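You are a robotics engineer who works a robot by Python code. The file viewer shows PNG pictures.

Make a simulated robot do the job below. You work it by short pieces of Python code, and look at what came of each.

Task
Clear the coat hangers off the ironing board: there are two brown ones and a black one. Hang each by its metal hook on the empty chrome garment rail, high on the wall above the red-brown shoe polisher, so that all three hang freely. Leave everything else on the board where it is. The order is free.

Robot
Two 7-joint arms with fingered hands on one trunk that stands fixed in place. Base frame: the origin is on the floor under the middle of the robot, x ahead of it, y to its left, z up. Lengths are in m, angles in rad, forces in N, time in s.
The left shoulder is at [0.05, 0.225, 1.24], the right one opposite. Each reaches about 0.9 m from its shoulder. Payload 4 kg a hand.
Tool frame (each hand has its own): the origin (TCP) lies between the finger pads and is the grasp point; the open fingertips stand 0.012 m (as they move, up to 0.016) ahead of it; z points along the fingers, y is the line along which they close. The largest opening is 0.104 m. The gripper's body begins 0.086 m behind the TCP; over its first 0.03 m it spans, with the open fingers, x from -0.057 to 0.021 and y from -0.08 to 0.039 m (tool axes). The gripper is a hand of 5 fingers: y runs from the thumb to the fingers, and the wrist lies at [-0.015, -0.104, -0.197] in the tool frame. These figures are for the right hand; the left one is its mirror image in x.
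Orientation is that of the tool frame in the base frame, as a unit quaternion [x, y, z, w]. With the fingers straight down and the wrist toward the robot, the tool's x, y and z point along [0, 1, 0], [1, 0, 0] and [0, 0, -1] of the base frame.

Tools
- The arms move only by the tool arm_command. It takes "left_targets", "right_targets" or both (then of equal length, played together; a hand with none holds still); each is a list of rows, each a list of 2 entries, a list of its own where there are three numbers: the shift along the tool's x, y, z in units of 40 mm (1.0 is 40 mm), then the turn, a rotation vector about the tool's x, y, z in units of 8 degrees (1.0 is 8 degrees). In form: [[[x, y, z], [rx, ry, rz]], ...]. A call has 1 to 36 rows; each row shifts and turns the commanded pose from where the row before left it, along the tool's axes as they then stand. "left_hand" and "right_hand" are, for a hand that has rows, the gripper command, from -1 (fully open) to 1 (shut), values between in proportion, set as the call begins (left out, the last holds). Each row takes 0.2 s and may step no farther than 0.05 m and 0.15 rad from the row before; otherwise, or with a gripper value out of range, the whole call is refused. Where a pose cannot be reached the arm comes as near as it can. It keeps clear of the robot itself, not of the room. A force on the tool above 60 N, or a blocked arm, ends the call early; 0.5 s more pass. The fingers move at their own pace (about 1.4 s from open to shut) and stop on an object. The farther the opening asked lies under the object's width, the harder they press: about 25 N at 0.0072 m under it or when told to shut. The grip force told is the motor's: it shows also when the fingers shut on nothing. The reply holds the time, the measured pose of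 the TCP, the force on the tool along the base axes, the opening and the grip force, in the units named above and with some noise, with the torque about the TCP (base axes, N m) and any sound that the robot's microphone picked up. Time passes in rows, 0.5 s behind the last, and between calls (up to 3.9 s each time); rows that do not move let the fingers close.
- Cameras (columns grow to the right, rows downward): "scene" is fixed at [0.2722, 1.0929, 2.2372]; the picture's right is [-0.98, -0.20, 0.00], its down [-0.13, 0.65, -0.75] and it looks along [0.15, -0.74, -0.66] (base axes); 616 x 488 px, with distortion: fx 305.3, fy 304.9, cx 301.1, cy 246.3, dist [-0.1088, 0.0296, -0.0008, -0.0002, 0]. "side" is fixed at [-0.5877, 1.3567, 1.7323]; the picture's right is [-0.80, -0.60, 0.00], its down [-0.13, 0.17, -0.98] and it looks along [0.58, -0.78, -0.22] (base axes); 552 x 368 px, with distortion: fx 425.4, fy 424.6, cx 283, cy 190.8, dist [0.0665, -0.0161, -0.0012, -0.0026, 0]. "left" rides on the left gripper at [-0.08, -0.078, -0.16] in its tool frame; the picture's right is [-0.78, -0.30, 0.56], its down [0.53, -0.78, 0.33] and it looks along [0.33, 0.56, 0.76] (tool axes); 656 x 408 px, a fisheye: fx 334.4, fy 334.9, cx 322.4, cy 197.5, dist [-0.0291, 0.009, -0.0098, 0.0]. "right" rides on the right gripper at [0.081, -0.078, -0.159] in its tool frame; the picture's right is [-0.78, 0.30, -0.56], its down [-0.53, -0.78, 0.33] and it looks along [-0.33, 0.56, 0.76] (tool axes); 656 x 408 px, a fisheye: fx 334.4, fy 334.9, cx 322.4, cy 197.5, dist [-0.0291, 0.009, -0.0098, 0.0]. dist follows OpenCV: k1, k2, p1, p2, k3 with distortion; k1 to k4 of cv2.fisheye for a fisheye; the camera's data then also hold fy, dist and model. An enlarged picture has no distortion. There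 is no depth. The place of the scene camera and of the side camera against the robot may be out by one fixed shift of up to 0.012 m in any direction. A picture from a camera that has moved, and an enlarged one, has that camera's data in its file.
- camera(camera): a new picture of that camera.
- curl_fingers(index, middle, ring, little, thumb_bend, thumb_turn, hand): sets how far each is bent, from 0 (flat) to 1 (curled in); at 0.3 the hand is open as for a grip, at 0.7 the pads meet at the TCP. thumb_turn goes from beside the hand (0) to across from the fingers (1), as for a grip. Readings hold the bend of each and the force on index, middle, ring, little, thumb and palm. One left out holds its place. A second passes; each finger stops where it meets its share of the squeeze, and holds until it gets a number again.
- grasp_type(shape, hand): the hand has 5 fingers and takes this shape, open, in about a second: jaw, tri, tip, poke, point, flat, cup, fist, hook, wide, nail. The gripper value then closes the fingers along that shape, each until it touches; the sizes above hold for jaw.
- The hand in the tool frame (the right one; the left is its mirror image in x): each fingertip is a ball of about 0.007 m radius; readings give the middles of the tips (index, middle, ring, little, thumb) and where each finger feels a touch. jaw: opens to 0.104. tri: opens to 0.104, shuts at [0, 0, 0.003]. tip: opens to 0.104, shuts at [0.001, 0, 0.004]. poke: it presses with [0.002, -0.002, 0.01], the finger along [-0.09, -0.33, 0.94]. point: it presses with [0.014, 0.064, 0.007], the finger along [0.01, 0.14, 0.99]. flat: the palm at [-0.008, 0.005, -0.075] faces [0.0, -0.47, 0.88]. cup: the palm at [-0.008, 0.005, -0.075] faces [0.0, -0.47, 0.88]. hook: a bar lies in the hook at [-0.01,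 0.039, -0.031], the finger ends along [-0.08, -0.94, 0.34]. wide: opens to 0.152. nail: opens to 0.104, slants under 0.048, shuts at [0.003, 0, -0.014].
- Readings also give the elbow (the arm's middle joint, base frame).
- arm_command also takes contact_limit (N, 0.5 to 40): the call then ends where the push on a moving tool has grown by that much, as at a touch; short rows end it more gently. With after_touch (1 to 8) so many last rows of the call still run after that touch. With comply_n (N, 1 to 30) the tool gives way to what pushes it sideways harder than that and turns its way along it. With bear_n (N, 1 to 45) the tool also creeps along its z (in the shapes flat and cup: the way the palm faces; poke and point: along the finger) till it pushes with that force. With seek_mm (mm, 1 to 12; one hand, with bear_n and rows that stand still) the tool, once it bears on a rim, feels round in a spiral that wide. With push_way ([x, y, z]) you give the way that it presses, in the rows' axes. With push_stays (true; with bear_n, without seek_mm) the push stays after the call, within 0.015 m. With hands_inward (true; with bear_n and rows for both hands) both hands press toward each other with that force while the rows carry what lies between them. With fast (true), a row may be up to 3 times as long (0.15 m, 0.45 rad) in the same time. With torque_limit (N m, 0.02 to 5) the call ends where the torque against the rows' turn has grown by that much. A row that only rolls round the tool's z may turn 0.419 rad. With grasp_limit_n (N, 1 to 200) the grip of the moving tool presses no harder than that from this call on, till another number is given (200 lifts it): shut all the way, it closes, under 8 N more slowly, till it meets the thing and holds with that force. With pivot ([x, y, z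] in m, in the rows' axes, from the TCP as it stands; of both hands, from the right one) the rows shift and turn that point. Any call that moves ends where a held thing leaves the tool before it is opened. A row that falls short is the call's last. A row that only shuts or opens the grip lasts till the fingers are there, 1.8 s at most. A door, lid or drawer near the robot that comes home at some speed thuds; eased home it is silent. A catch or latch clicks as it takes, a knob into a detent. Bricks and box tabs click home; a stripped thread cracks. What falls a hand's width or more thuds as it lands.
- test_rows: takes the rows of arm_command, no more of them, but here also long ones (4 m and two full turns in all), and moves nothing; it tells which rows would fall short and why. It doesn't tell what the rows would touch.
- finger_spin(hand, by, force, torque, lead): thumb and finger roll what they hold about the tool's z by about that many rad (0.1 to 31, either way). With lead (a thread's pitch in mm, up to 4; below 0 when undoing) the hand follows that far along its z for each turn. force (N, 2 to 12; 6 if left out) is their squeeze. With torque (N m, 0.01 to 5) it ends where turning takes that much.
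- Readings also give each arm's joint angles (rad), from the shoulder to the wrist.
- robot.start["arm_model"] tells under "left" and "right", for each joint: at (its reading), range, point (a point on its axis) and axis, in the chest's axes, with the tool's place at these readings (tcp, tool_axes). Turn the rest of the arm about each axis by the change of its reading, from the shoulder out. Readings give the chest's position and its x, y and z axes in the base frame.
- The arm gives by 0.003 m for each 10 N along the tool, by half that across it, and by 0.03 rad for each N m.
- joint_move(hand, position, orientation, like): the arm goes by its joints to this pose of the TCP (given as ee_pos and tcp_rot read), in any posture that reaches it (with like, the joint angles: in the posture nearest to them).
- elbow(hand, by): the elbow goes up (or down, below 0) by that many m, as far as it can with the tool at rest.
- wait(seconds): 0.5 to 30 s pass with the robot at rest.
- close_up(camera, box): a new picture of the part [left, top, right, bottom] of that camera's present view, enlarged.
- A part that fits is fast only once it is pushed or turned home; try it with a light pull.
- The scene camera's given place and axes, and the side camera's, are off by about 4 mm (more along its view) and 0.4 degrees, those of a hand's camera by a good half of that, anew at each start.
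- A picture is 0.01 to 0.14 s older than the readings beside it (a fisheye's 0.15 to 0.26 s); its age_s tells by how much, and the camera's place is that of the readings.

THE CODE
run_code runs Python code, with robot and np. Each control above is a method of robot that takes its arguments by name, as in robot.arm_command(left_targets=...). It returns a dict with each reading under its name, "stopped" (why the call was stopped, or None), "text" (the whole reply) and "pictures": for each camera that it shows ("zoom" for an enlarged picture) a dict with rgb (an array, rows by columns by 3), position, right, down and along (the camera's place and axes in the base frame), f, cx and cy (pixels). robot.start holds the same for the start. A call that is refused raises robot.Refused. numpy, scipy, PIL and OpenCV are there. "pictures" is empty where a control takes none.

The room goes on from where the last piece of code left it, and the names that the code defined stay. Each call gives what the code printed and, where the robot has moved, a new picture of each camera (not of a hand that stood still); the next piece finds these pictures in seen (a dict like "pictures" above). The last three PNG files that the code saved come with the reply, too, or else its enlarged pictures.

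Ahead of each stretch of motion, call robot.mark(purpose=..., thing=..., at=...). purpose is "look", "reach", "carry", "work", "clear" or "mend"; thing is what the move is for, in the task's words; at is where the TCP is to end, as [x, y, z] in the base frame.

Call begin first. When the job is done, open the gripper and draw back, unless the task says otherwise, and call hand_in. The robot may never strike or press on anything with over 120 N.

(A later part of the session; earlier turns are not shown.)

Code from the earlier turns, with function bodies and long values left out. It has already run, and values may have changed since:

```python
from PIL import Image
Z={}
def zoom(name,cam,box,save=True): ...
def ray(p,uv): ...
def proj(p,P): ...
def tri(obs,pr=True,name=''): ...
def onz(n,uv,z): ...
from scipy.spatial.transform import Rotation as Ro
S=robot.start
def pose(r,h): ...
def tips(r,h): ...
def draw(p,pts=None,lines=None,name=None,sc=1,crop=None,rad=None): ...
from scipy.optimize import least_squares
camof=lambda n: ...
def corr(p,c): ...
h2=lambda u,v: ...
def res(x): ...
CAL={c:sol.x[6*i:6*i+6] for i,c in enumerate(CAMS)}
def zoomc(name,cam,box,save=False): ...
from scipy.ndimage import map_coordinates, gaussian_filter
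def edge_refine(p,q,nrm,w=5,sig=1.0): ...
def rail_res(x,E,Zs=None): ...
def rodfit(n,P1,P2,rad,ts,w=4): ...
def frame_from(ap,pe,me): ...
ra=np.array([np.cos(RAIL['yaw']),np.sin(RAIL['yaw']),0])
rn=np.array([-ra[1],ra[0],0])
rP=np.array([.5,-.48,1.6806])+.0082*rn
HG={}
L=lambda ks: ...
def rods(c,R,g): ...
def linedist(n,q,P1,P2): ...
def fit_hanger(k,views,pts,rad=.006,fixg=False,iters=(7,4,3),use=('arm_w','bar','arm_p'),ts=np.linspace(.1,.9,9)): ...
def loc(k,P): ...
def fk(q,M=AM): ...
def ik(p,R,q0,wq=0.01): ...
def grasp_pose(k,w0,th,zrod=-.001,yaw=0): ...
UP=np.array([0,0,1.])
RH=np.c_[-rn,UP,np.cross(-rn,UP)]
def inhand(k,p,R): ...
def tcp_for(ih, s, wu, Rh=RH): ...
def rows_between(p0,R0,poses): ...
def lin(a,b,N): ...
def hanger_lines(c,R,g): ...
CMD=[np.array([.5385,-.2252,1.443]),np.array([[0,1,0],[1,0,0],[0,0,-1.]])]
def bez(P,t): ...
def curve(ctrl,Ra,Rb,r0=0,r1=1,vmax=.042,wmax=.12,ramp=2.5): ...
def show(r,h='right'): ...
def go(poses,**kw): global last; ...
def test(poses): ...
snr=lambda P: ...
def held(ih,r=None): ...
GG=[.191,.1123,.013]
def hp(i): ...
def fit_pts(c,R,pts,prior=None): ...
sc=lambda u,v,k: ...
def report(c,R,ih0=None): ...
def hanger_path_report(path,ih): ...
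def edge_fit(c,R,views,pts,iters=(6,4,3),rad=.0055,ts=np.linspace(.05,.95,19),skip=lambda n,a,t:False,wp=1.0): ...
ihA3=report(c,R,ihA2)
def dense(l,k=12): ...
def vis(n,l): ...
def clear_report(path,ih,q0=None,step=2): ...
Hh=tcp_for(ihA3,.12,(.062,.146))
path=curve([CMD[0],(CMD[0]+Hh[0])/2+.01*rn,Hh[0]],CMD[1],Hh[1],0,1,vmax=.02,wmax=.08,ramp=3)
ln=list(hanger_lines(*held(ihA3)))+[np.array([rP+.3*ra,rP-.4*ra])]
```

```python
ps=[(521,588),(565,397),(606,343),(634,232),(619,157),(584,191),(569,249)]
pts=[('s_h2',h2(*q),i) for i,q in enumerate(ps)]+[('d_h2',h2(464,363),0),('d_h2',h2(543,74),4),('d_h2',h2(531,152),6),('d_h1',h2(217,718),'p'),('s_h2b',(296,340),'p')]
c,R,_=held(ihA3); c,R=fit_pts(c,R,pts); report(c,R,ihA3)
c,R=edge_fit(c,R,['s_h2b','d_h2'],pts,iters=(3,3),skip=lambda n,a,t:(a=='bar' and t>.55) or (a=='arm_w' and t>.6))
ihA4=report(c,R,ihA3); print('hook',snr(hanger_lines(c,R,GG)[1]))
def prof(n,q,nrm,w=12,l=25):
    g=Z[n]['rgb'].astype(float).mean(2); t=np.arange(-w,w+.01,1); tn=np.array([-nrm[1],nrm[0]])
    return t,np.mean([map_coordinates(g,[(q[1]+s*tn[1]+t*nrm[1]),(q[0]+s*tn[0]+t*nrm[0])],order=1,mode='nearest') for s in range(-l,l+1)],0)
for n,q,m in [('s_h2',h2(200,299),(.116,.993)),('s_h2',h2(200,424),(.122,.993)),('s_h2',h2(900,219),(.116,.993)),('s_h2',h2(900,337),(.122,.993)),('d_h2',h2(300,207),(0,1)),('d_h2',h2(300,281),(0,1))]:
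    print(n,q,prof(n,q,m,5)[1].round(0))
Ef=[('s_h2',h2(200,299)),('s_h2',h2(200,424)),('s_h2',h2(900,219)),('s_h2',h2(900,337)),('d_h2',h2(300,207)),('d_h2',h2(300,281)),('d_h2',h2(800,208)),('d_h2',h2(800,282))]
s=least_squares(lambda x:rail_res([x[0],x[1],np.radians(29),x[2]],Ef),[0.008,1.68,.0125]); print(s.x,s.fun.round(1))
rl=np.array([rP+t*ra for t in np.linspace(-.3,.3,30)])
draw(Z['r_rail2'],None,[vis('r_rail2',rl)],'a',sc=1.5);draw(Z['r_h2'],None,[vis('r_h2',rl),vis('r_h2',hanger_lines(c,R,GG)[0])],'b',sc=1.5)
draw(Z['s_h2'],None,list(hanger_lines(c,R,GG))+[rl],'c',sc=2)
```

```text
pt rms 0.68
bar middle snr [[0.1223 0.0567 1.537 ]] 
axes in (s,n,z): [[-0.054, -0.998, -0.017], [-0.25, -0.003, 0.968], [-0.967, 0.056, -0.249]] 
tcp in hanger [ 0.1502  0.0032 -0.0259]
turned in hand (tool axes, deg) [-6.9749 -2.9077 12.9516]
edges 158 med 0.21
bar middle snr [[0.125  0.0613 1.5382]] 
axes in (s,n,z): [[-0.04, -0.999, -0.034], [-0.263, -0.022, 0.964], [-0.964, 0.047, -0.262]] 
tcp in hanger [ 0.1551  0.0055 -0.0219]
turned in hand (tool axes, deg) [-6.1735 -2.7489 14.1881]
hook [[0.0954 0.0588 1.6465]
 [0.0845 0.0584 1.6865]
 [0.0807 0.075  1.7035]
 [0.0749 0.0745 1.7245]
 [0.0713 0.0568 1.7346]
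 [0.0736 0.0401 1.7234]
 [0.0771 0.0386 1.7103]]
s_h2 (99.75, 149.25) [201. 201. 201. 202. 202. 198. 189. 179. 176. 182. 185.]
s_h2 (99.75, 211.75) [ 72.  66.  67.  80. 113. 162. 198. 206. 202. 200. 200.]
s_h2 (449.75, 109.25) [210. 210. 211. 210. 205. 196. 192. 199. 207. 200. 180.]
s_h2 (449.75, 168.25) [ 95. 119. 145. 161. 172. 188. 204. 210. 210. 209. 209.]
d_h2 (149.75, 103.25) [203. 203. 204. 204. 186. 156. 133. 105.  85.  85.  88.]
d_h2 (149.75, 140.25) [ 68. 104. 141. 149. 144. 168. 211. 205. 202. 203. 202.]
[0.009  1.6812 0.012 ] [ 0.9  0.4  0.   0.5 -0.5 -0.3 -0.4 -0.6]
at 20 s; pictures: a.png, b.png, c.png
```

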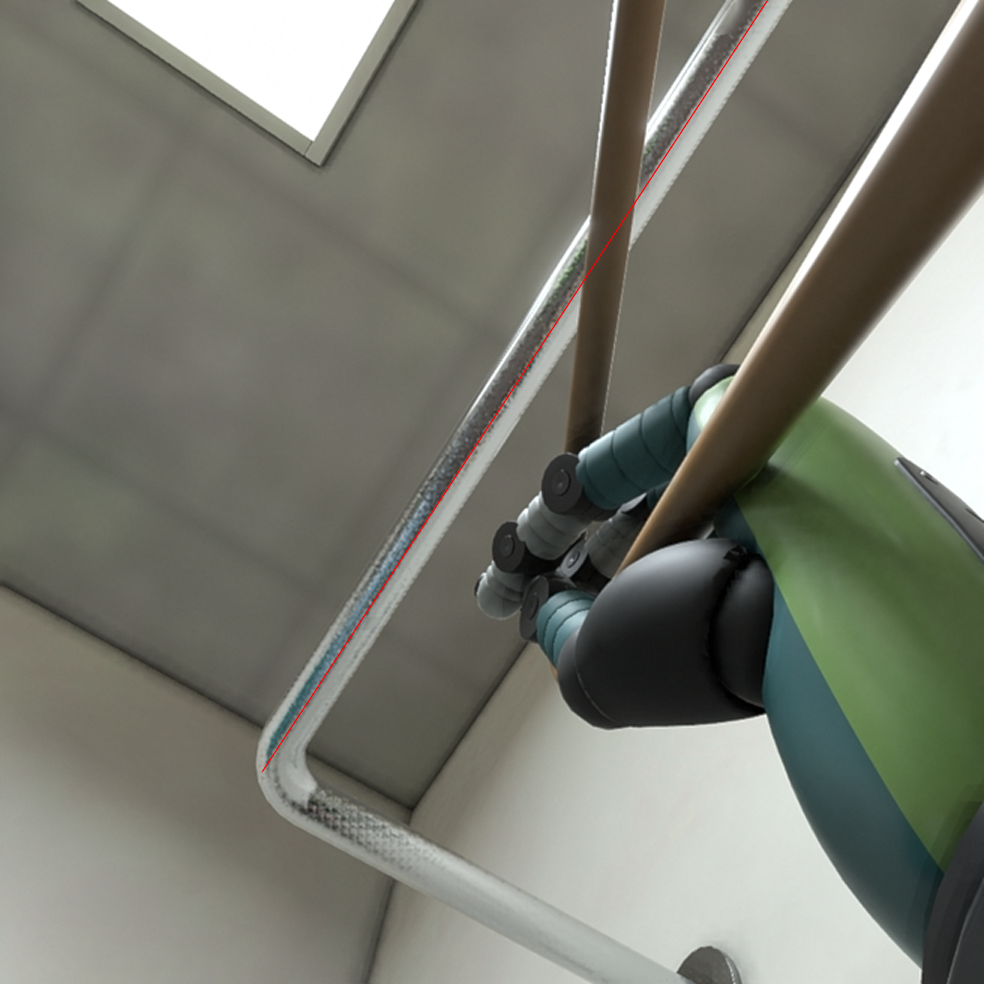

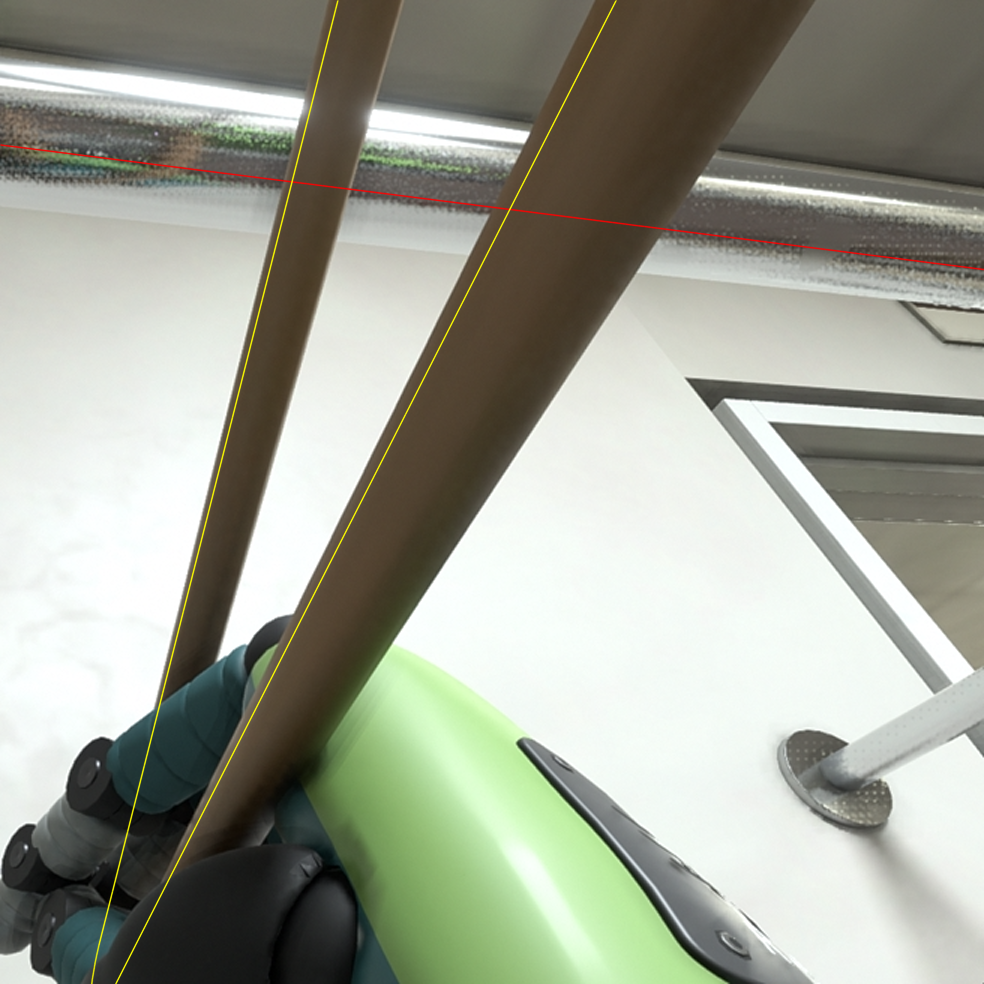

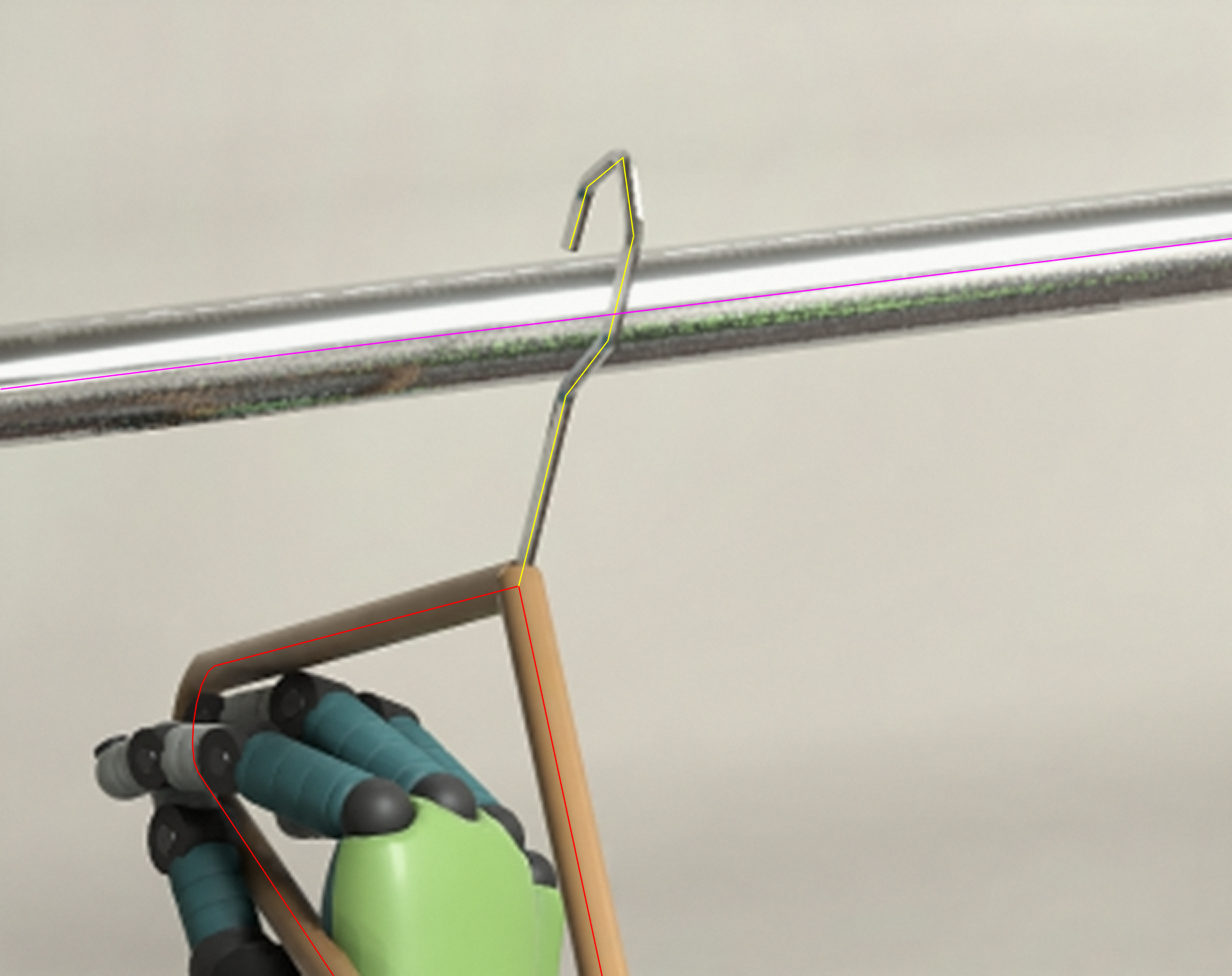

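```python
rP=rP+.0008*rn+.0006*UP
def RHl(lean,pitch=0): return Ro.from_rotvec(-rn*np.radians(-lean)).as_matrix()@Ro.from_rotvec(ra*np.radians(pitch)).as_matrix()@RH
print((RHl(7).T@np.c_[ra,rn,UP]).round(3))
def off():  # commanded minus measured
    p,R=pose(last,'right'); return CMD[0]-p,CMD[1]@R.T
def tgt(ih,s,wu,Rh):
    p,R=tcp_for(ih,s,wu,Rh); dp,dR=off(); return p+dp,dR@R
T1=tgt(ihA4,.10,(.027,.154),RHl(7))
path=curve([CMD[0],T1[0]],CMD[1],T1[1],0,1,vmax=.01,wmax=.035,ramp=2)
test(path); clear_report(path,ihA4)
```

```text
[[ 0.    -1.    -0.   ]
 [ 0.122 -0.     0.993]
 [-0.993  0.     0.122]]
14 every row is in reach
0 tcp [ 0.137 -0.098  1.545] hook [0.069 0.053 1.736] rail 0.047 forearm 0.132 nmin -0.15 g [ 0.04 -0.96  0.26] q [ 1.39 -0.22  0.72  1.45 -0.44 -0.01 -0.18] 0.0
2 tcp [ 0.13  -0.104  1.543] hook [0.072 0.048 1.737] rail 0.043 forearm 0.132 nmin -0.15 g [ 0.03 -0.98  0.21] q [ 1.35 -0.15  0.66  1.47 -0.41 -0.09 -0.16] 0.0
4 tcp [ 0.125 -0.109  1.541] hook [0.079 0.043 1.738] rail 0.04 forearm 0.132 nmin -0.16 g [ 0.02 -0.99  0.14] q [ 1.3  -0.07  0.58  1.5  -0.36 -0.18 -0.16] 0.0
6 tcp [ 0.121 -0.113  1.54 ] hook [0.088 0.04  1.738] rail 0.039 forearm 0.132 nmin -0.16 g [ 0.02 -1.    0.07] q [ 1.27  0.    0.51  1.52 -0.3  -0.27 -0.16] 0.0
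8 tcp [ 0.117 -0.117  1.538] hook [0.096 0.037 1.738] rail 0.037 forearm 0.132 nmin -0.17 g [ 0.01 -1.    0.  ] q [ 1.24  0.08  0.45  1.54 -0.24 -0.35 -0.18] 0.0
10 tcp [ 0.112 -0.121  1.536] hook [0.104 0.033 1.736] rail 0.034 forearm 0.132 nmin -0.17 g [ 0.01 -1.   -0.06] q [ 1.22  0.16  0.4   1.55 -0.16 -0.42 -0.19] 0.0
12 tcp [ 0.105 -0.127  1.534] hook [0.106 0.027 1.733] rail 0.028 forearm 0.132 nmin -0.18 g [ 0.   -0.99 -0.12] q [ 1.2   0.23  0.37  1.55 -0.1  -0.47 -0.21] 0.0
13 tcp [ 0.103 -0.129  1.533] hook [0.105 0.026 1.733] rail 0.026 forearm 0.132 nmin -0.18 g [ 0.   -0.99 -0.12] q [ 1.2   0.24  0.37  1.55 -0.09 -0.47 -0.21] 0.0
at 20 s; pictures: scene, side
```

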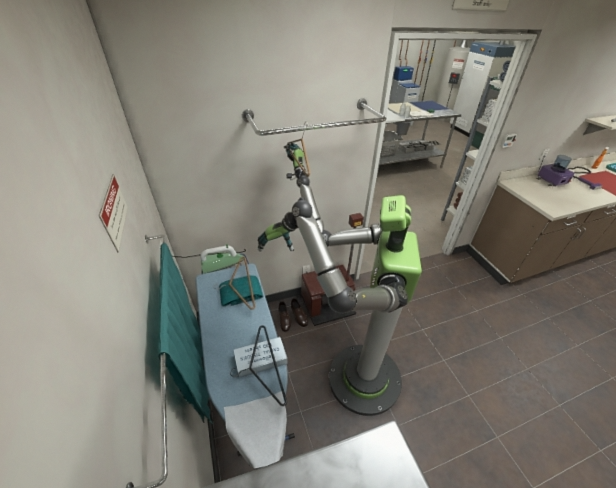

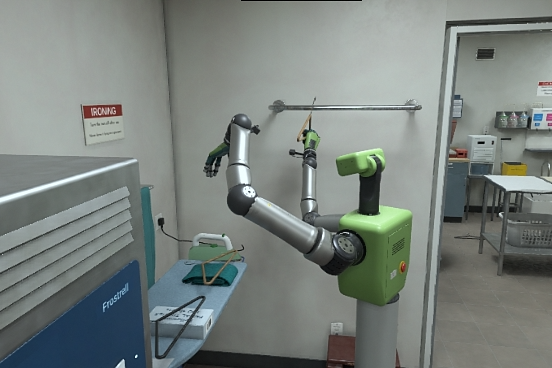

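```python
RL=RHl(-8)
T1=tgt(ihA4,.10,(.027,.154),RL)
path=curve([CMD[0],T1[0]],CMD[1],T1[1],0,1,vmax=.01,wmax=.035,ramp=2)
robot.mark(purpose='carry',thing='top brown coat hanger',at=T1[0].tolist())
r=go(path)
def hookview(tag,ih,s_):
    P=rP+s_*ra
    q=proj(corr(S['pictures']['side'],CAL['side']),P)[0]; zoomc('d_'+tag,'side',[int(q[0])-33,int(q[1])-14,int(q[0])+33,int(q[1])+30])
    q=proj(corr(S['pictures']['scene'],CAL['scene']),P)[0]; zoomc('s_'+tag,'scene',[int(q[0])-24,int(q[1])-13,int(q[0])+24,int(q[1])+25])
    zoomc('s_'+tag+'b','scene',[int(q[0])-40,int(q[1])-10,int(q[0])+50,int(q[1])+65])
    ln=list(hanger_lines(*held(ih)))+[np.array([rP+.3*ra,rP-.4*ra])]
    draw(Z['d_'+tag],None,ln,'a',sc=2);draw(Z['s_'+tag],None,ln,'b',sc=2)
    return ln
ln=hookview('h3',ihA4,.10); print(snr(ln[1])-[0,0,rP[2]])
```

```text
ee_pos [0.6812, -0.5157, 1.5398]
force [0.0, -0.2, -0.5]
ft_torque [-0.12, -0.04, -0.01]
finger_gap 0.0
grasp_force 25.2
finger forces [0.1, 0.1, 2.9, 0.0, 4.3, 1.5]
fingertips [[0.007, 0.0001, 0.0027], [-0.0109, 0.0025, 0.002], [-0.0265, 0.0083, -0.0005], [-0.0433, 0.0021, -0.0119], [0.0009, 0.0088, -0.0032]]
joint angles [1.302, 0.002, 0.546, 1.388, -0.421, -0.117, -0.01]
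elbow [0.3927, -0.2394, 1.1607]
t 22.0 stopped None err to cmd [-1.2955  0.1948  0.5646] [-0.0917  0.0136 -0.2771]
>> right_touch: [-, -, [-0.027, 0.0027, 0.0], -, [-0.0063, -0.0062, -0.0306]]
>> right joints allow a turn about the tool's z of: [0.698, -4.887]
[[ 0.1051  0.0272 -0.0387]
 [ 0.0993  0.0277  0.0024]
 [ 0.097   0.0447  0.0192]
 [ 0.0939  0.0447  0.0408]
 [ 0.0923  0.0272  0.0517]
 [ 0.0937  0.0102  0.0408]
 [ 0.0956  0.0084  0.0274]]
at 22 s; pictures: scene, right, side, a.png, b.png
```

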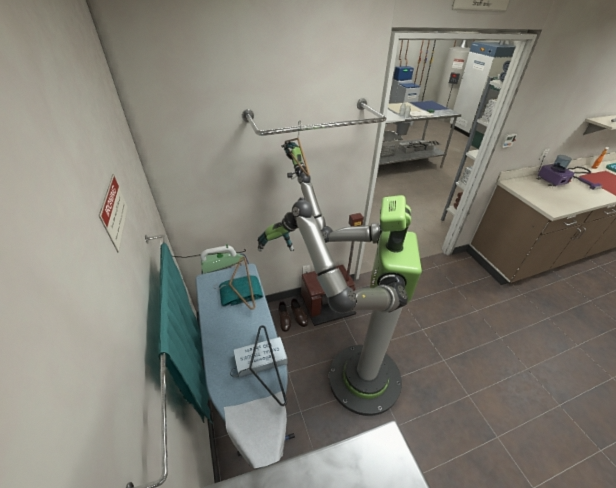

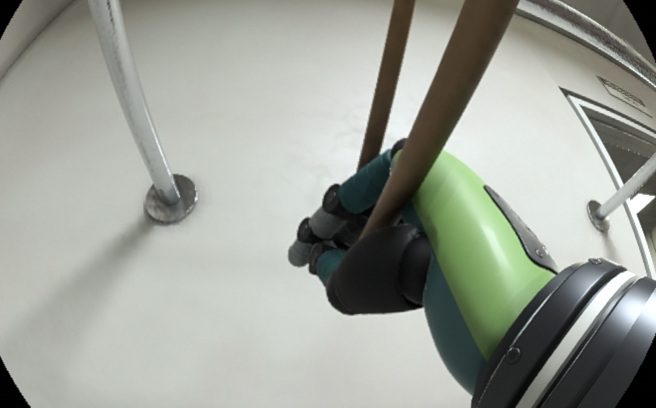

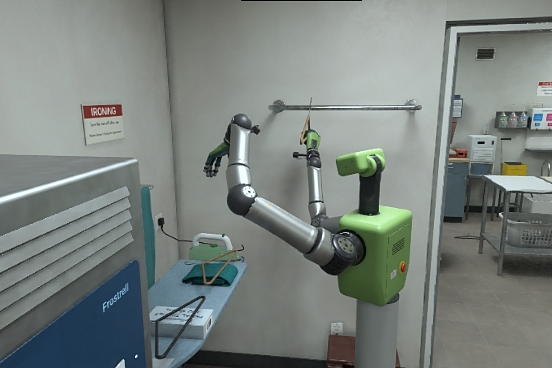

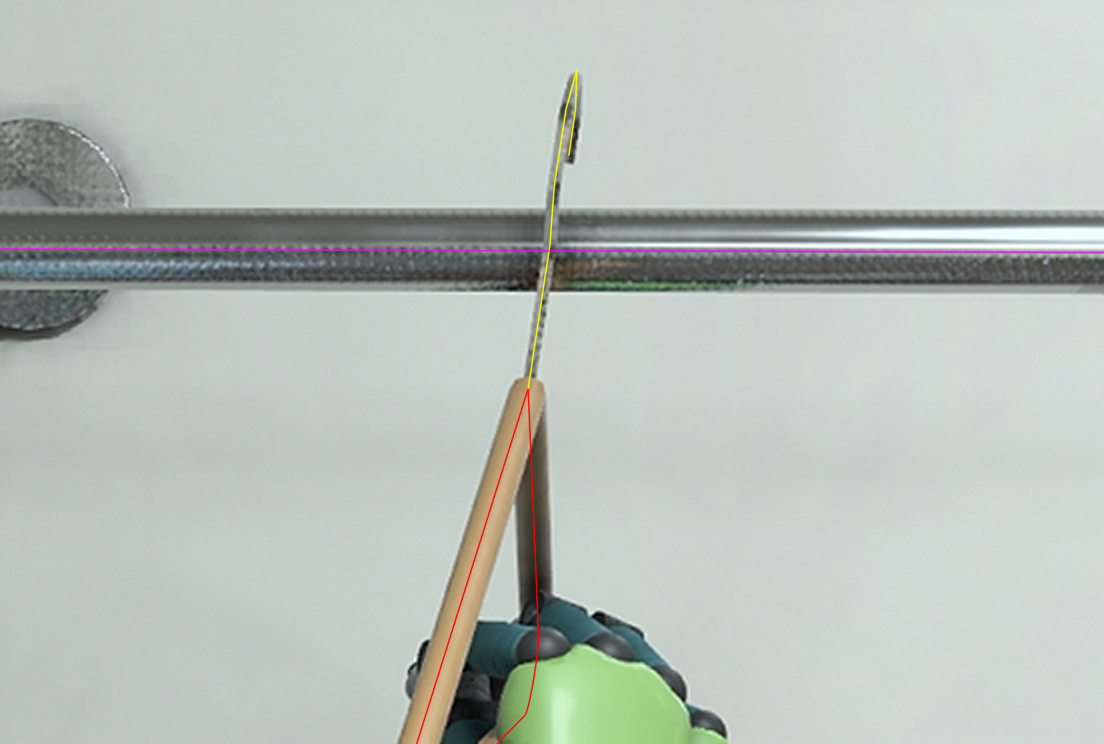

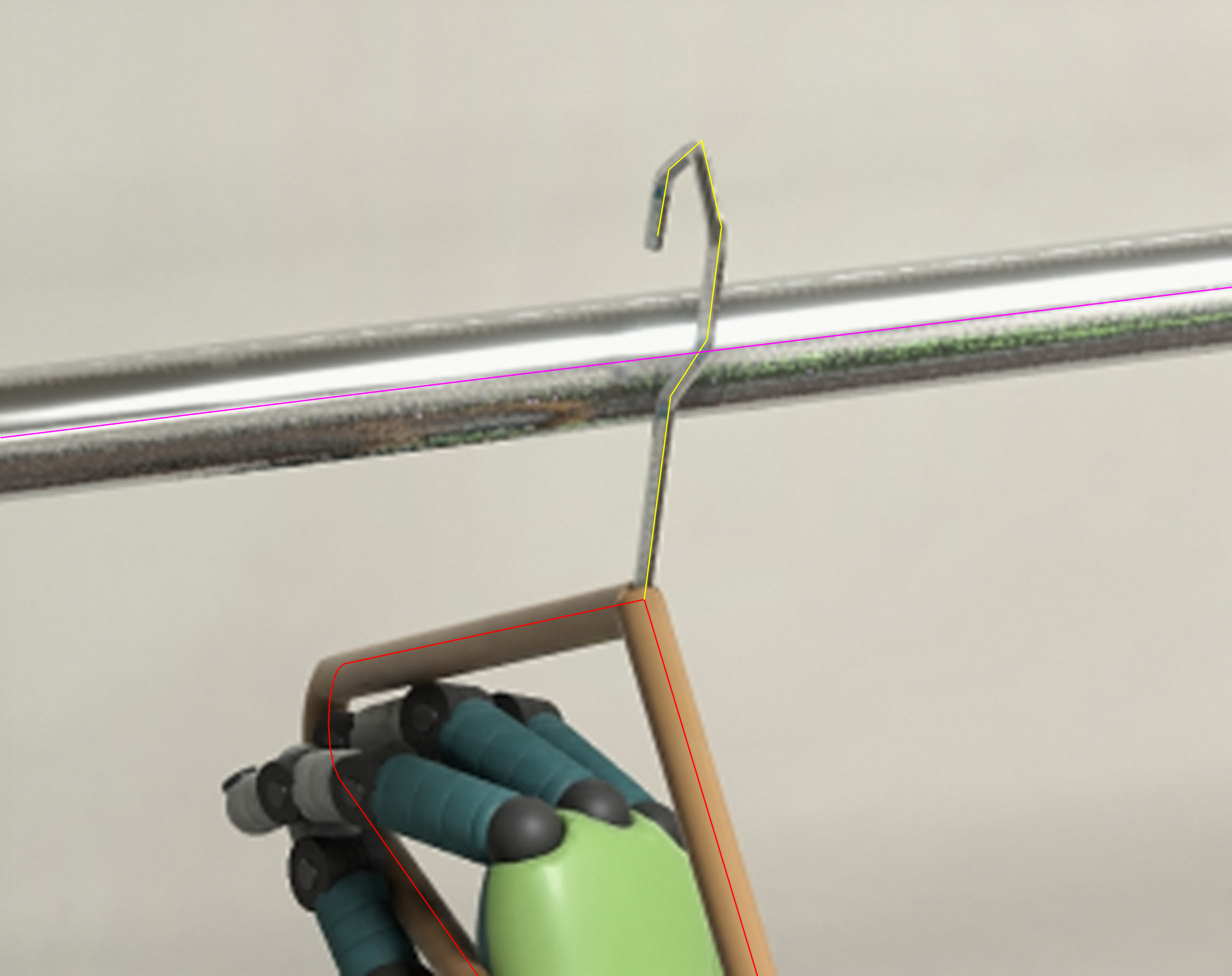

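```python
ps=[(641,610),(664,410),(703,350),(717,232),(695,150),(660,188),(653,247)]
pts=[('s_h3',h2(*q),i) for i,q in enumerate(ps)]+[('d_h3',h2(528,397),0),('d_h3',h2(574,77),4),('d_h3',h2(570,161),6)]
c0,R0_,_=held(ihA4); c,R=fit_pts(c0,R0_,pts,prior=lambda c2,R2:Ro.from_matrix(R0_.T@R2).as_rotvec()*200)
print(snr(hanger_lines(c,R,GG)[1])-[0,0,rP[2]])
def rail_in(c,R):
    t=((c-rP)@R[:,2])/(ra@R[:,2]); return ((rP+t*ra-c)@R)[:2],t
wu,s_=rail_in(c,R); print('rail in hanger',wu,s_)
def hook_path(c,R,way):
    wu,_=rail_in(c,R); return [(CMD[0]-R[:,0]*(a-wu[0])-R[:,1]*(b-wu[1]),CMD[1]) for a,b in way]
WAY=[(.0235,.1555),(.019,.159),(.014,.1628),(.0092,.1665),(.0055,.170),(.002,.174),(.0005,.179),(0,.184)]
path=hook_path(c,R,WAY)
robot.mark(purpose='carry',thing='top brown coat hanger',at=path[-1][0].tolist())
r=go(path,contact_limit=3)
ihc=(CMD[1].T@(c+(path[-1][0]-path[0][0])*0-CMD[0]),CMD[1].T@R)
ln=hookview('h4',ihA4,.10)
```

```text
pt rms 0.45
[[ 0.1056  0.0259 -0.0412]
 [ 0.0998  0.0264 -0.0001]
 [ 0.0975  0.0434  0.0168]
 [ 0.0944  0.0434  0.0383]
 [ 0.0928  0.0259  0.0492]
 [ 0.0943  0.0089  0.0383]
 [ 0.0961  0.0071  0.0249]]
rail in hanger [0.0259 0.1539] 0.09962244637004002
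ee_pos [0.6981, -0.5373, 1.5087]
force [-0.4, 0.3, -0.1]
ft_torque [-0.1, -0.1, -0.02]
finger_gap 0.0
grasp_force 25.2
finger forces [0.0, 0.1, 2.9, 0.0, 4.3, 1.5]
fingertips [[0.007, 0.0001, 0.0027], [-0.0109, 0.0025, 0.002], [-0.0265, 0.0083, -0.0005], [-0.0433, 0.0021, -0.0119], [0.0009, 0.0088, -0.0032]]
joint angles [1.269, 0.042, 0.567, 1.316, -0.394, -0.035, 0.01]
elbow [0.3845, -0.251, 1.1519]
t 24.1 stopped None err to cmd [-0.5067 -0.748  -0.7364] [-0.0659 -0.0831 -0.1309]
>> right_touch: [-, -, [-0.027, 0.0031, -0.0005], -, [-0.0047, -0.0055, -0.0303]]
>> right joints allow a turn about the tool's z of: [5.236, -1.222]
at 24 s; pictures: scene, right, side, a.png, b.png
```

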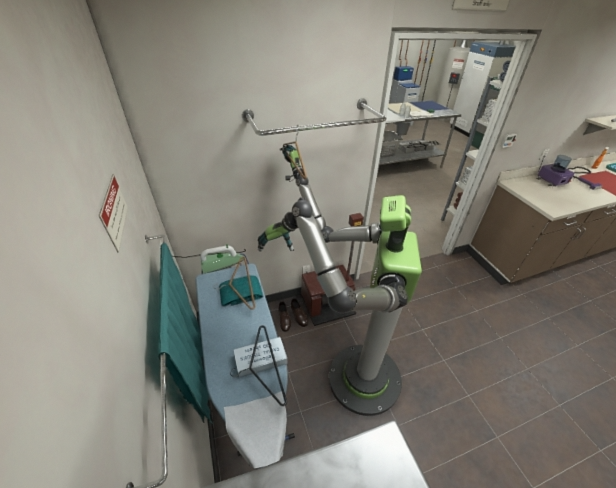

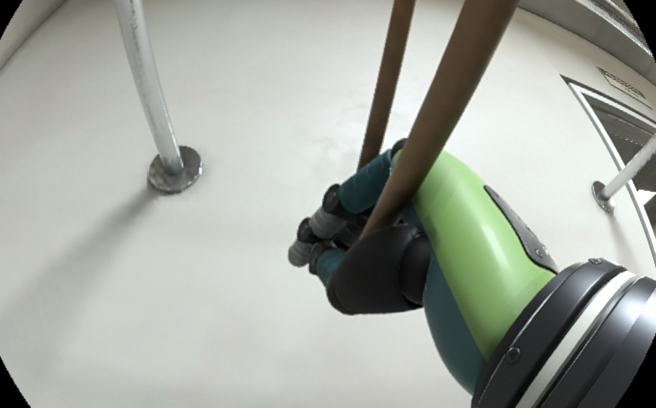

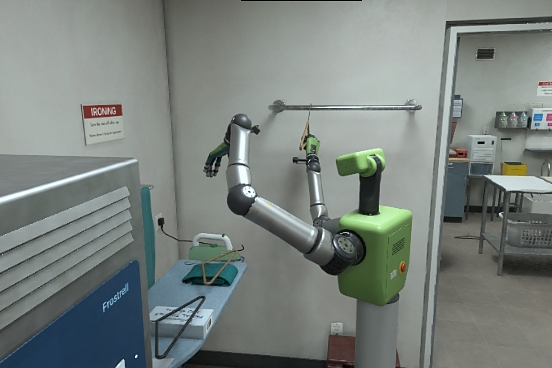

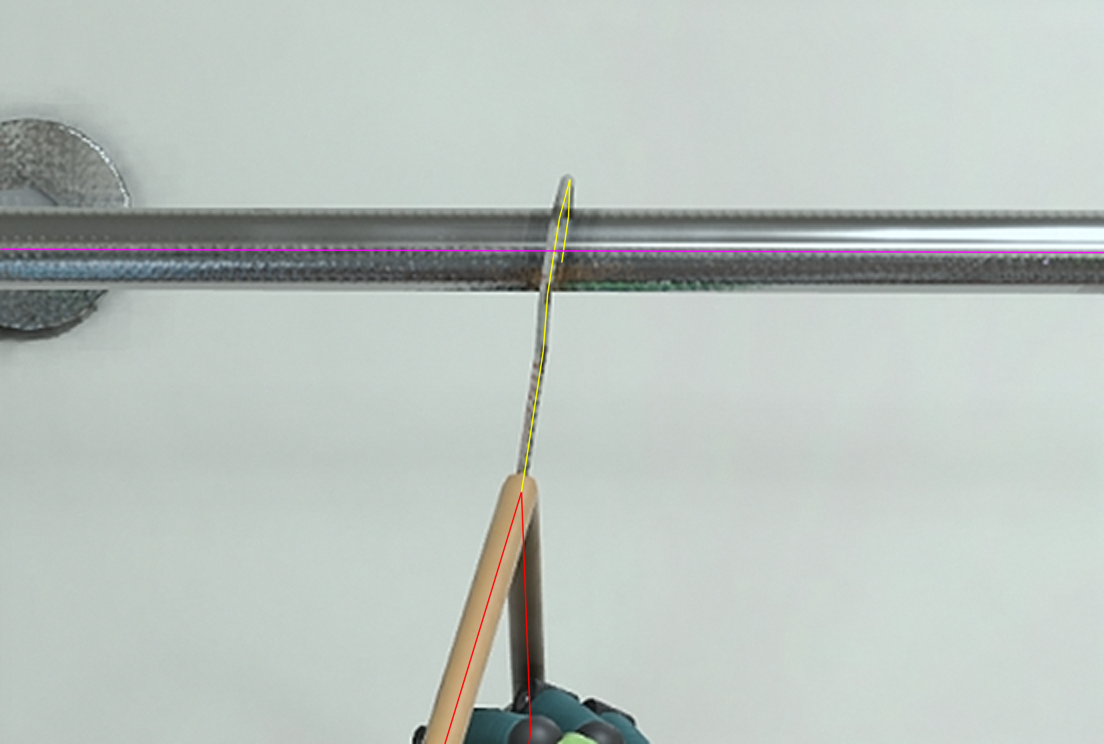

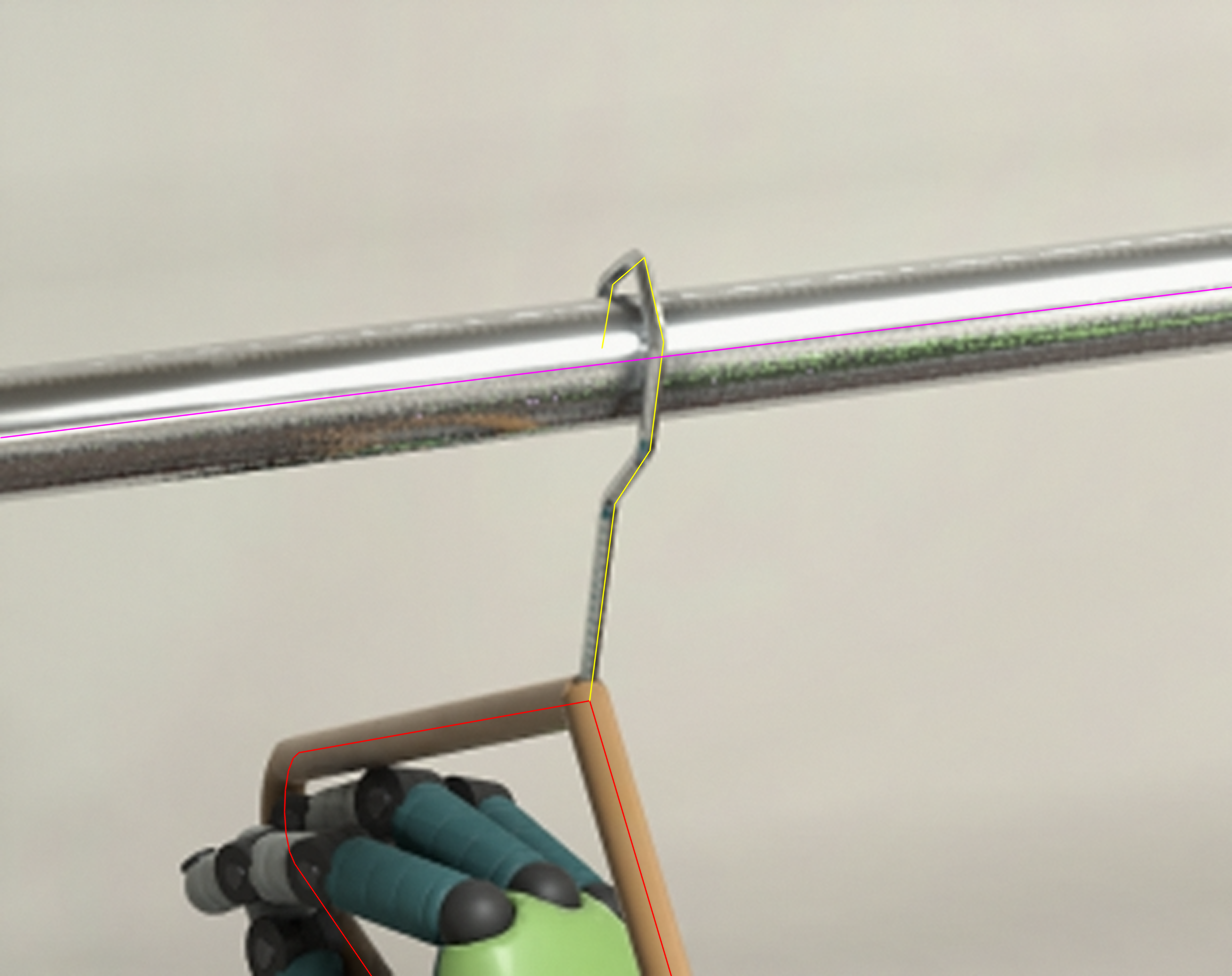

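```python
piv=rP+.0965*ra+.016*UP
Rr=RH@RL.T
T2=(piv+Rr@(CMD[0]-piv)-.0045*UP,Rr@CMD[1])
robot.mark(purpose='carry',thing='top brown coat hanger',at=T2[0].tolist())
r=go(curve([CMD[0],T2[0]],CMD[1],T2[1],vmax=.012,wmax=.06,ramp=1.5))
w_t=ihA4[1][:,0]; d_t=np.cross([0,1,0],w_t); d_t/=np.linalg.norm(d_t); d_t*=-np.sign(d_t[0]); d=CMD[1]@d_t; print(d_t,d@ra,d@rn,d[2])
p1=CMD[0]-.004*CMD[1][:,1]+.004*d; p2=CMD[0]-.008*CMD[1][:,1]+.012*d; p3=p2+.095*d-.015*ra
path=[(p1,CMD[1]),(p2,CMD[1])]+curve([p2,p2+.05*d,p3],CMD[1],CMD[1],vmax=.02,ramp=2)
robot.mark(purpose='clear',thing='top brown coat hanger',at=p3.tolist())
r=go(path,right_hand=.4)
zoomc('d_x','side',[270,85,380,175]); zoomc('s_x','scene',[255,105,365,195])
Image.fromarray(Z['d_x']['rgb']).save('a.png');Image.fromarray(Z['s_x']['rgb']).save('b.png')
```

```text
ee_pos [0.6759, -0.5492, 1.4992]
force [-0.4, -0.5, 0.0]
ft_torque [-0.01, -0.05, 0.0]
finger_gap 0.0
grasp_force 25.1
finger forces [0.1, 0.6, 2.5, 0.1, 3.5, 1.2]
fingertips [[0.007, 0.0001, 0.0027], [-0.0109, 0.0025, 0.002], [-0.0265, 0.0073, 0.0004], [-0.0433, 0.0021, -0.0119], [0.0009, 0.0088, -0.0032]]
joint angles [1.148, 0.22, 0.393, 1.45, -0.305, -0.26, 0.08]
elbow [0.3682, -0.308, 1.1169]
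t 25.5 stopped None err to cmd [ 0.5723  0.2557 -0.6345] [0.2348 0.2832 0.0831]
>> right_touch: [-, [-0.0102, 0.0333, -0.0182], [-0.0266, 0.0013, 0.0007], -, [-0.0052, -0.0066, -0.0305]]
>> right joints allow a turn about the tool's z of: [5.585, -1.047]
[-0.8819  0.     -0.4715] -0.9831820904925161 0.0007197330883687853 -0.1826265558976744
ee_pos [0.5702, -0.6065, 1.474]
force [-0.1, 1.5, 0.3]
ft_torque [0.0, 0.03, -0.01]
finger_gap 0.0306
grasp_force 0.1
finger forces [0.0, 0.0, 0.1, 0.1, 0.0, 0.0]
fingertips [[0.0058, 0.022, 0.0041], [-0.0113, 0.0226, 0.0042], [-0.0282, 0.0233, -0.0002], [-0.0429, 0.025, -0.0121], [-0.0003, -0.0243, 0.0039]]
joint angles [0.894, 0.471, 0.44, 1.738, -0.035, -0.428, 0.14]
elbow [0.3004, -0.3953, 1.0594]
t 27.7 stopped None err to cmd [-1.2182  0.4179  1.5719] [ 0.1081  0.2067 -0.0735]
>> right joints allow a turn about the tool's z of: [1.047, -5.585]
at 28 s; pictures: scene, right, side, a.png, b.png
```

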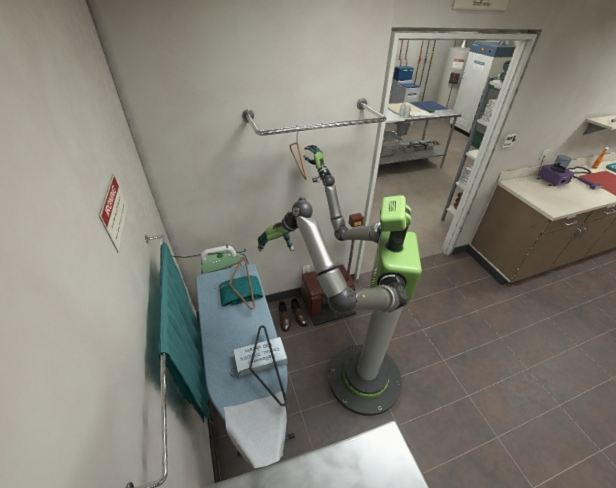

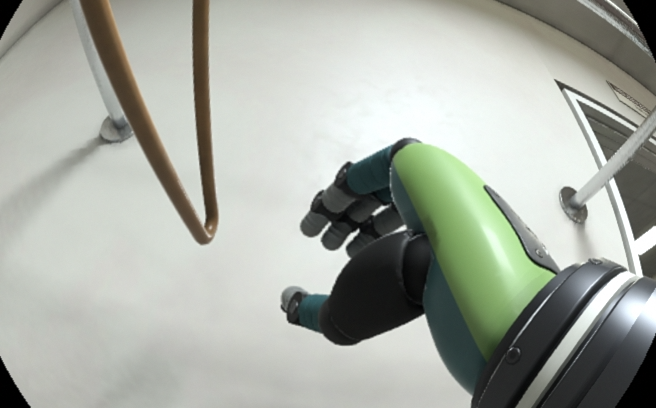

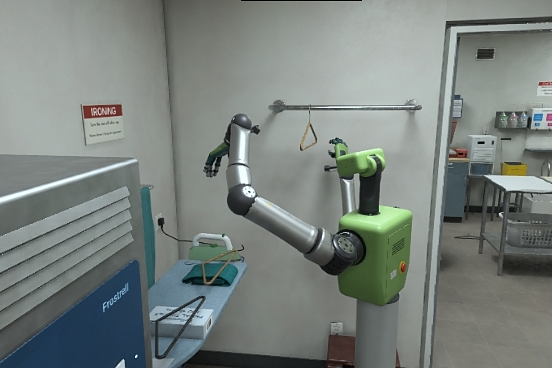

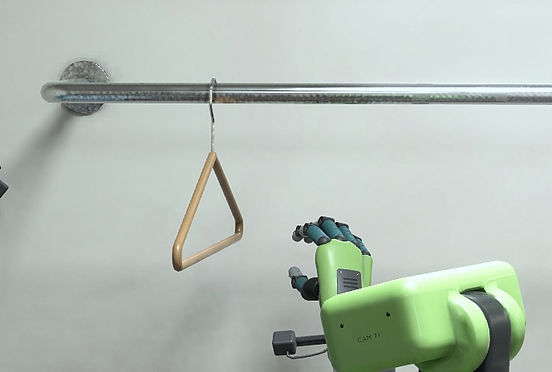

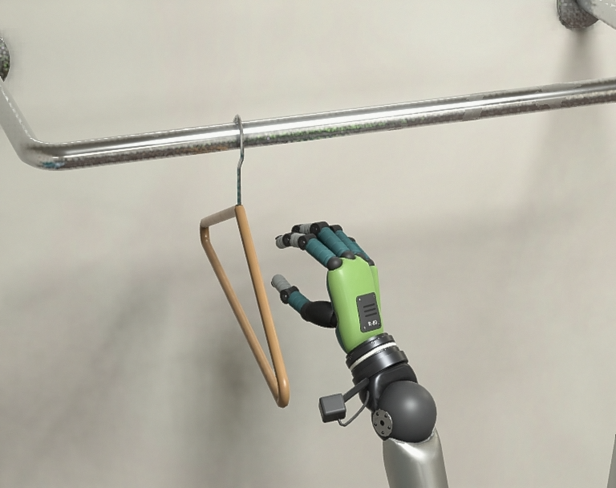

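```python
zoomc('l_B','left',[410,62,560,240]); zoomc('s_B','scene',[205,245,285,315]); zoomc('d_B','side',[178,240,252,290]); zoomc('d_A','side',[285,92,345,160])
c,R=edge_fit(HG['B'][0],HG['B'][1],['l_B','s_B','d_B'],[],iters=(4,3)); print(c-HG['B'][0],R.T)
cB2,RB2=c,R
ln=list(hanger_lines(c,R,GG))
draw(Z['l_B'],None,ln,'a',sc=1.5);Image.fromarray(np.hstack([draw(Z['s_B'],None,ln),draw(Z['d_B'],None,ln,sc=488/372)])).save('b.png');Image.fromarray(Z['d_A']['rgb']).save('c.png')
q=np.array(last['right_joint angles'])
for k,w0,s_ in [('B',.082,-.03),('C',.148,-.16)]:
  for th in (10,15,20,25,30):
    G=grasp_pose(k,w0,th,.0025,7); H=tcp_for(inhand(k,*G),s_,(0,.186),RHl(8))
    qg,e=ik(*G,np.array([1.05,.3,-1.18,.8,.25,-.3,.82]) if k=='B' else np.array([.9,-.35,-1.3,1.,-.7,-.9,1.2]),.001); qh,e2=ik(*H,np.array([.7,.9,.1,1.3,.6,.8,.9]),.001)
    print(k,th,qg.round(2),round(e,4),qh.round(2),round(e2,4), robot.test_rows(right_targets=rows_between(CMD[0],CMD[1],[grasp_pose('B',.082,30),G,H]))['text'].split('\n')[0][:200])
```

```text
edges 342 med 0.27
[-0.0002  0.0016  0.0001] [[ 0.4419 -0.897  -0.0104]
 [ 0.8971  0.4418  0.0116]
 [-0.0059 -0.0145  0.9999]]
B 10 [ 1.34 -0.03 -0.66  0.12  1.17 -0.74 -0.6 ] 0.0154 [0.34 1.5  0.24 1.26 0.21 0.83 1.69] 0.0 every row is in reach
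B 15 [ 1.22  0.07 -0.67  0.4   1.13 -0.72 -0.49] 0.0 [0.33 1.47 0.22 1.28 0.34 0.83 1.56] 0.0 every row is in reach
B 20 [ 1.15  0.14 -0.73  0.55  1.19 -0.64 -0.46] 0.0 [0.36 1.44 0.17 1.29 0.46 0.84 1.44] 0.0 every row is in reach
B 25 [ 1.09  0.18 -0.75  0.64  1.25 -0.56 -0.48] 0.0 [0.43 1.4  0.11 1.3  0.53 0.86 1.35] 0.0 every row is in reach
B 30 [ 1.04  0.2  -0.72  0.7   1.31 -0.48 -0.56] 0.0 [0.5  1.33 0.09 1.31 0.55 0.87 1.28] 0.0 every row is in reach
C 10 [ 1.3  -0.35 -1.57  0.83  0.77 -0.8   0.98] 0.0051 [0.24 1.71 0.05 0.77 0.52 1.31 1.74] 0.0 every row is in reach
C 15 [ 1.06 -0.35 -1.21  0.91  0.35 -0.88  0.84] 0.0 [0.35 1.64 0.03 0.81 0.51 1.26 1.7 ] 0.0 every row is in reach
C 20 [ 0.94 -0.35 -1.1   0.98  0.15 -0.85  0.8 ] 0.0 [0.44 1.52 0.15 0.85 0.34 1.2  1.72] 0.0 every row is in reach
C 25 [ 0.92 -0.31 -1.16  1.03  0.06 -0.8   0.92] 0.0 [0.4  1.47 0.21 0.88 0.39 1.18 1.66] 0.0 every row is in reach
C 30 [ 0.91 -0.28 -1.21  1.07 -0.06 -0.74  1.04] 0.0 [0.42 1.43 0.21 0.91 0.46 1.17 1.59] 0.0 every row is in reach
at 28 s; pictures: scene, side, a.png, b.png, c.png
```

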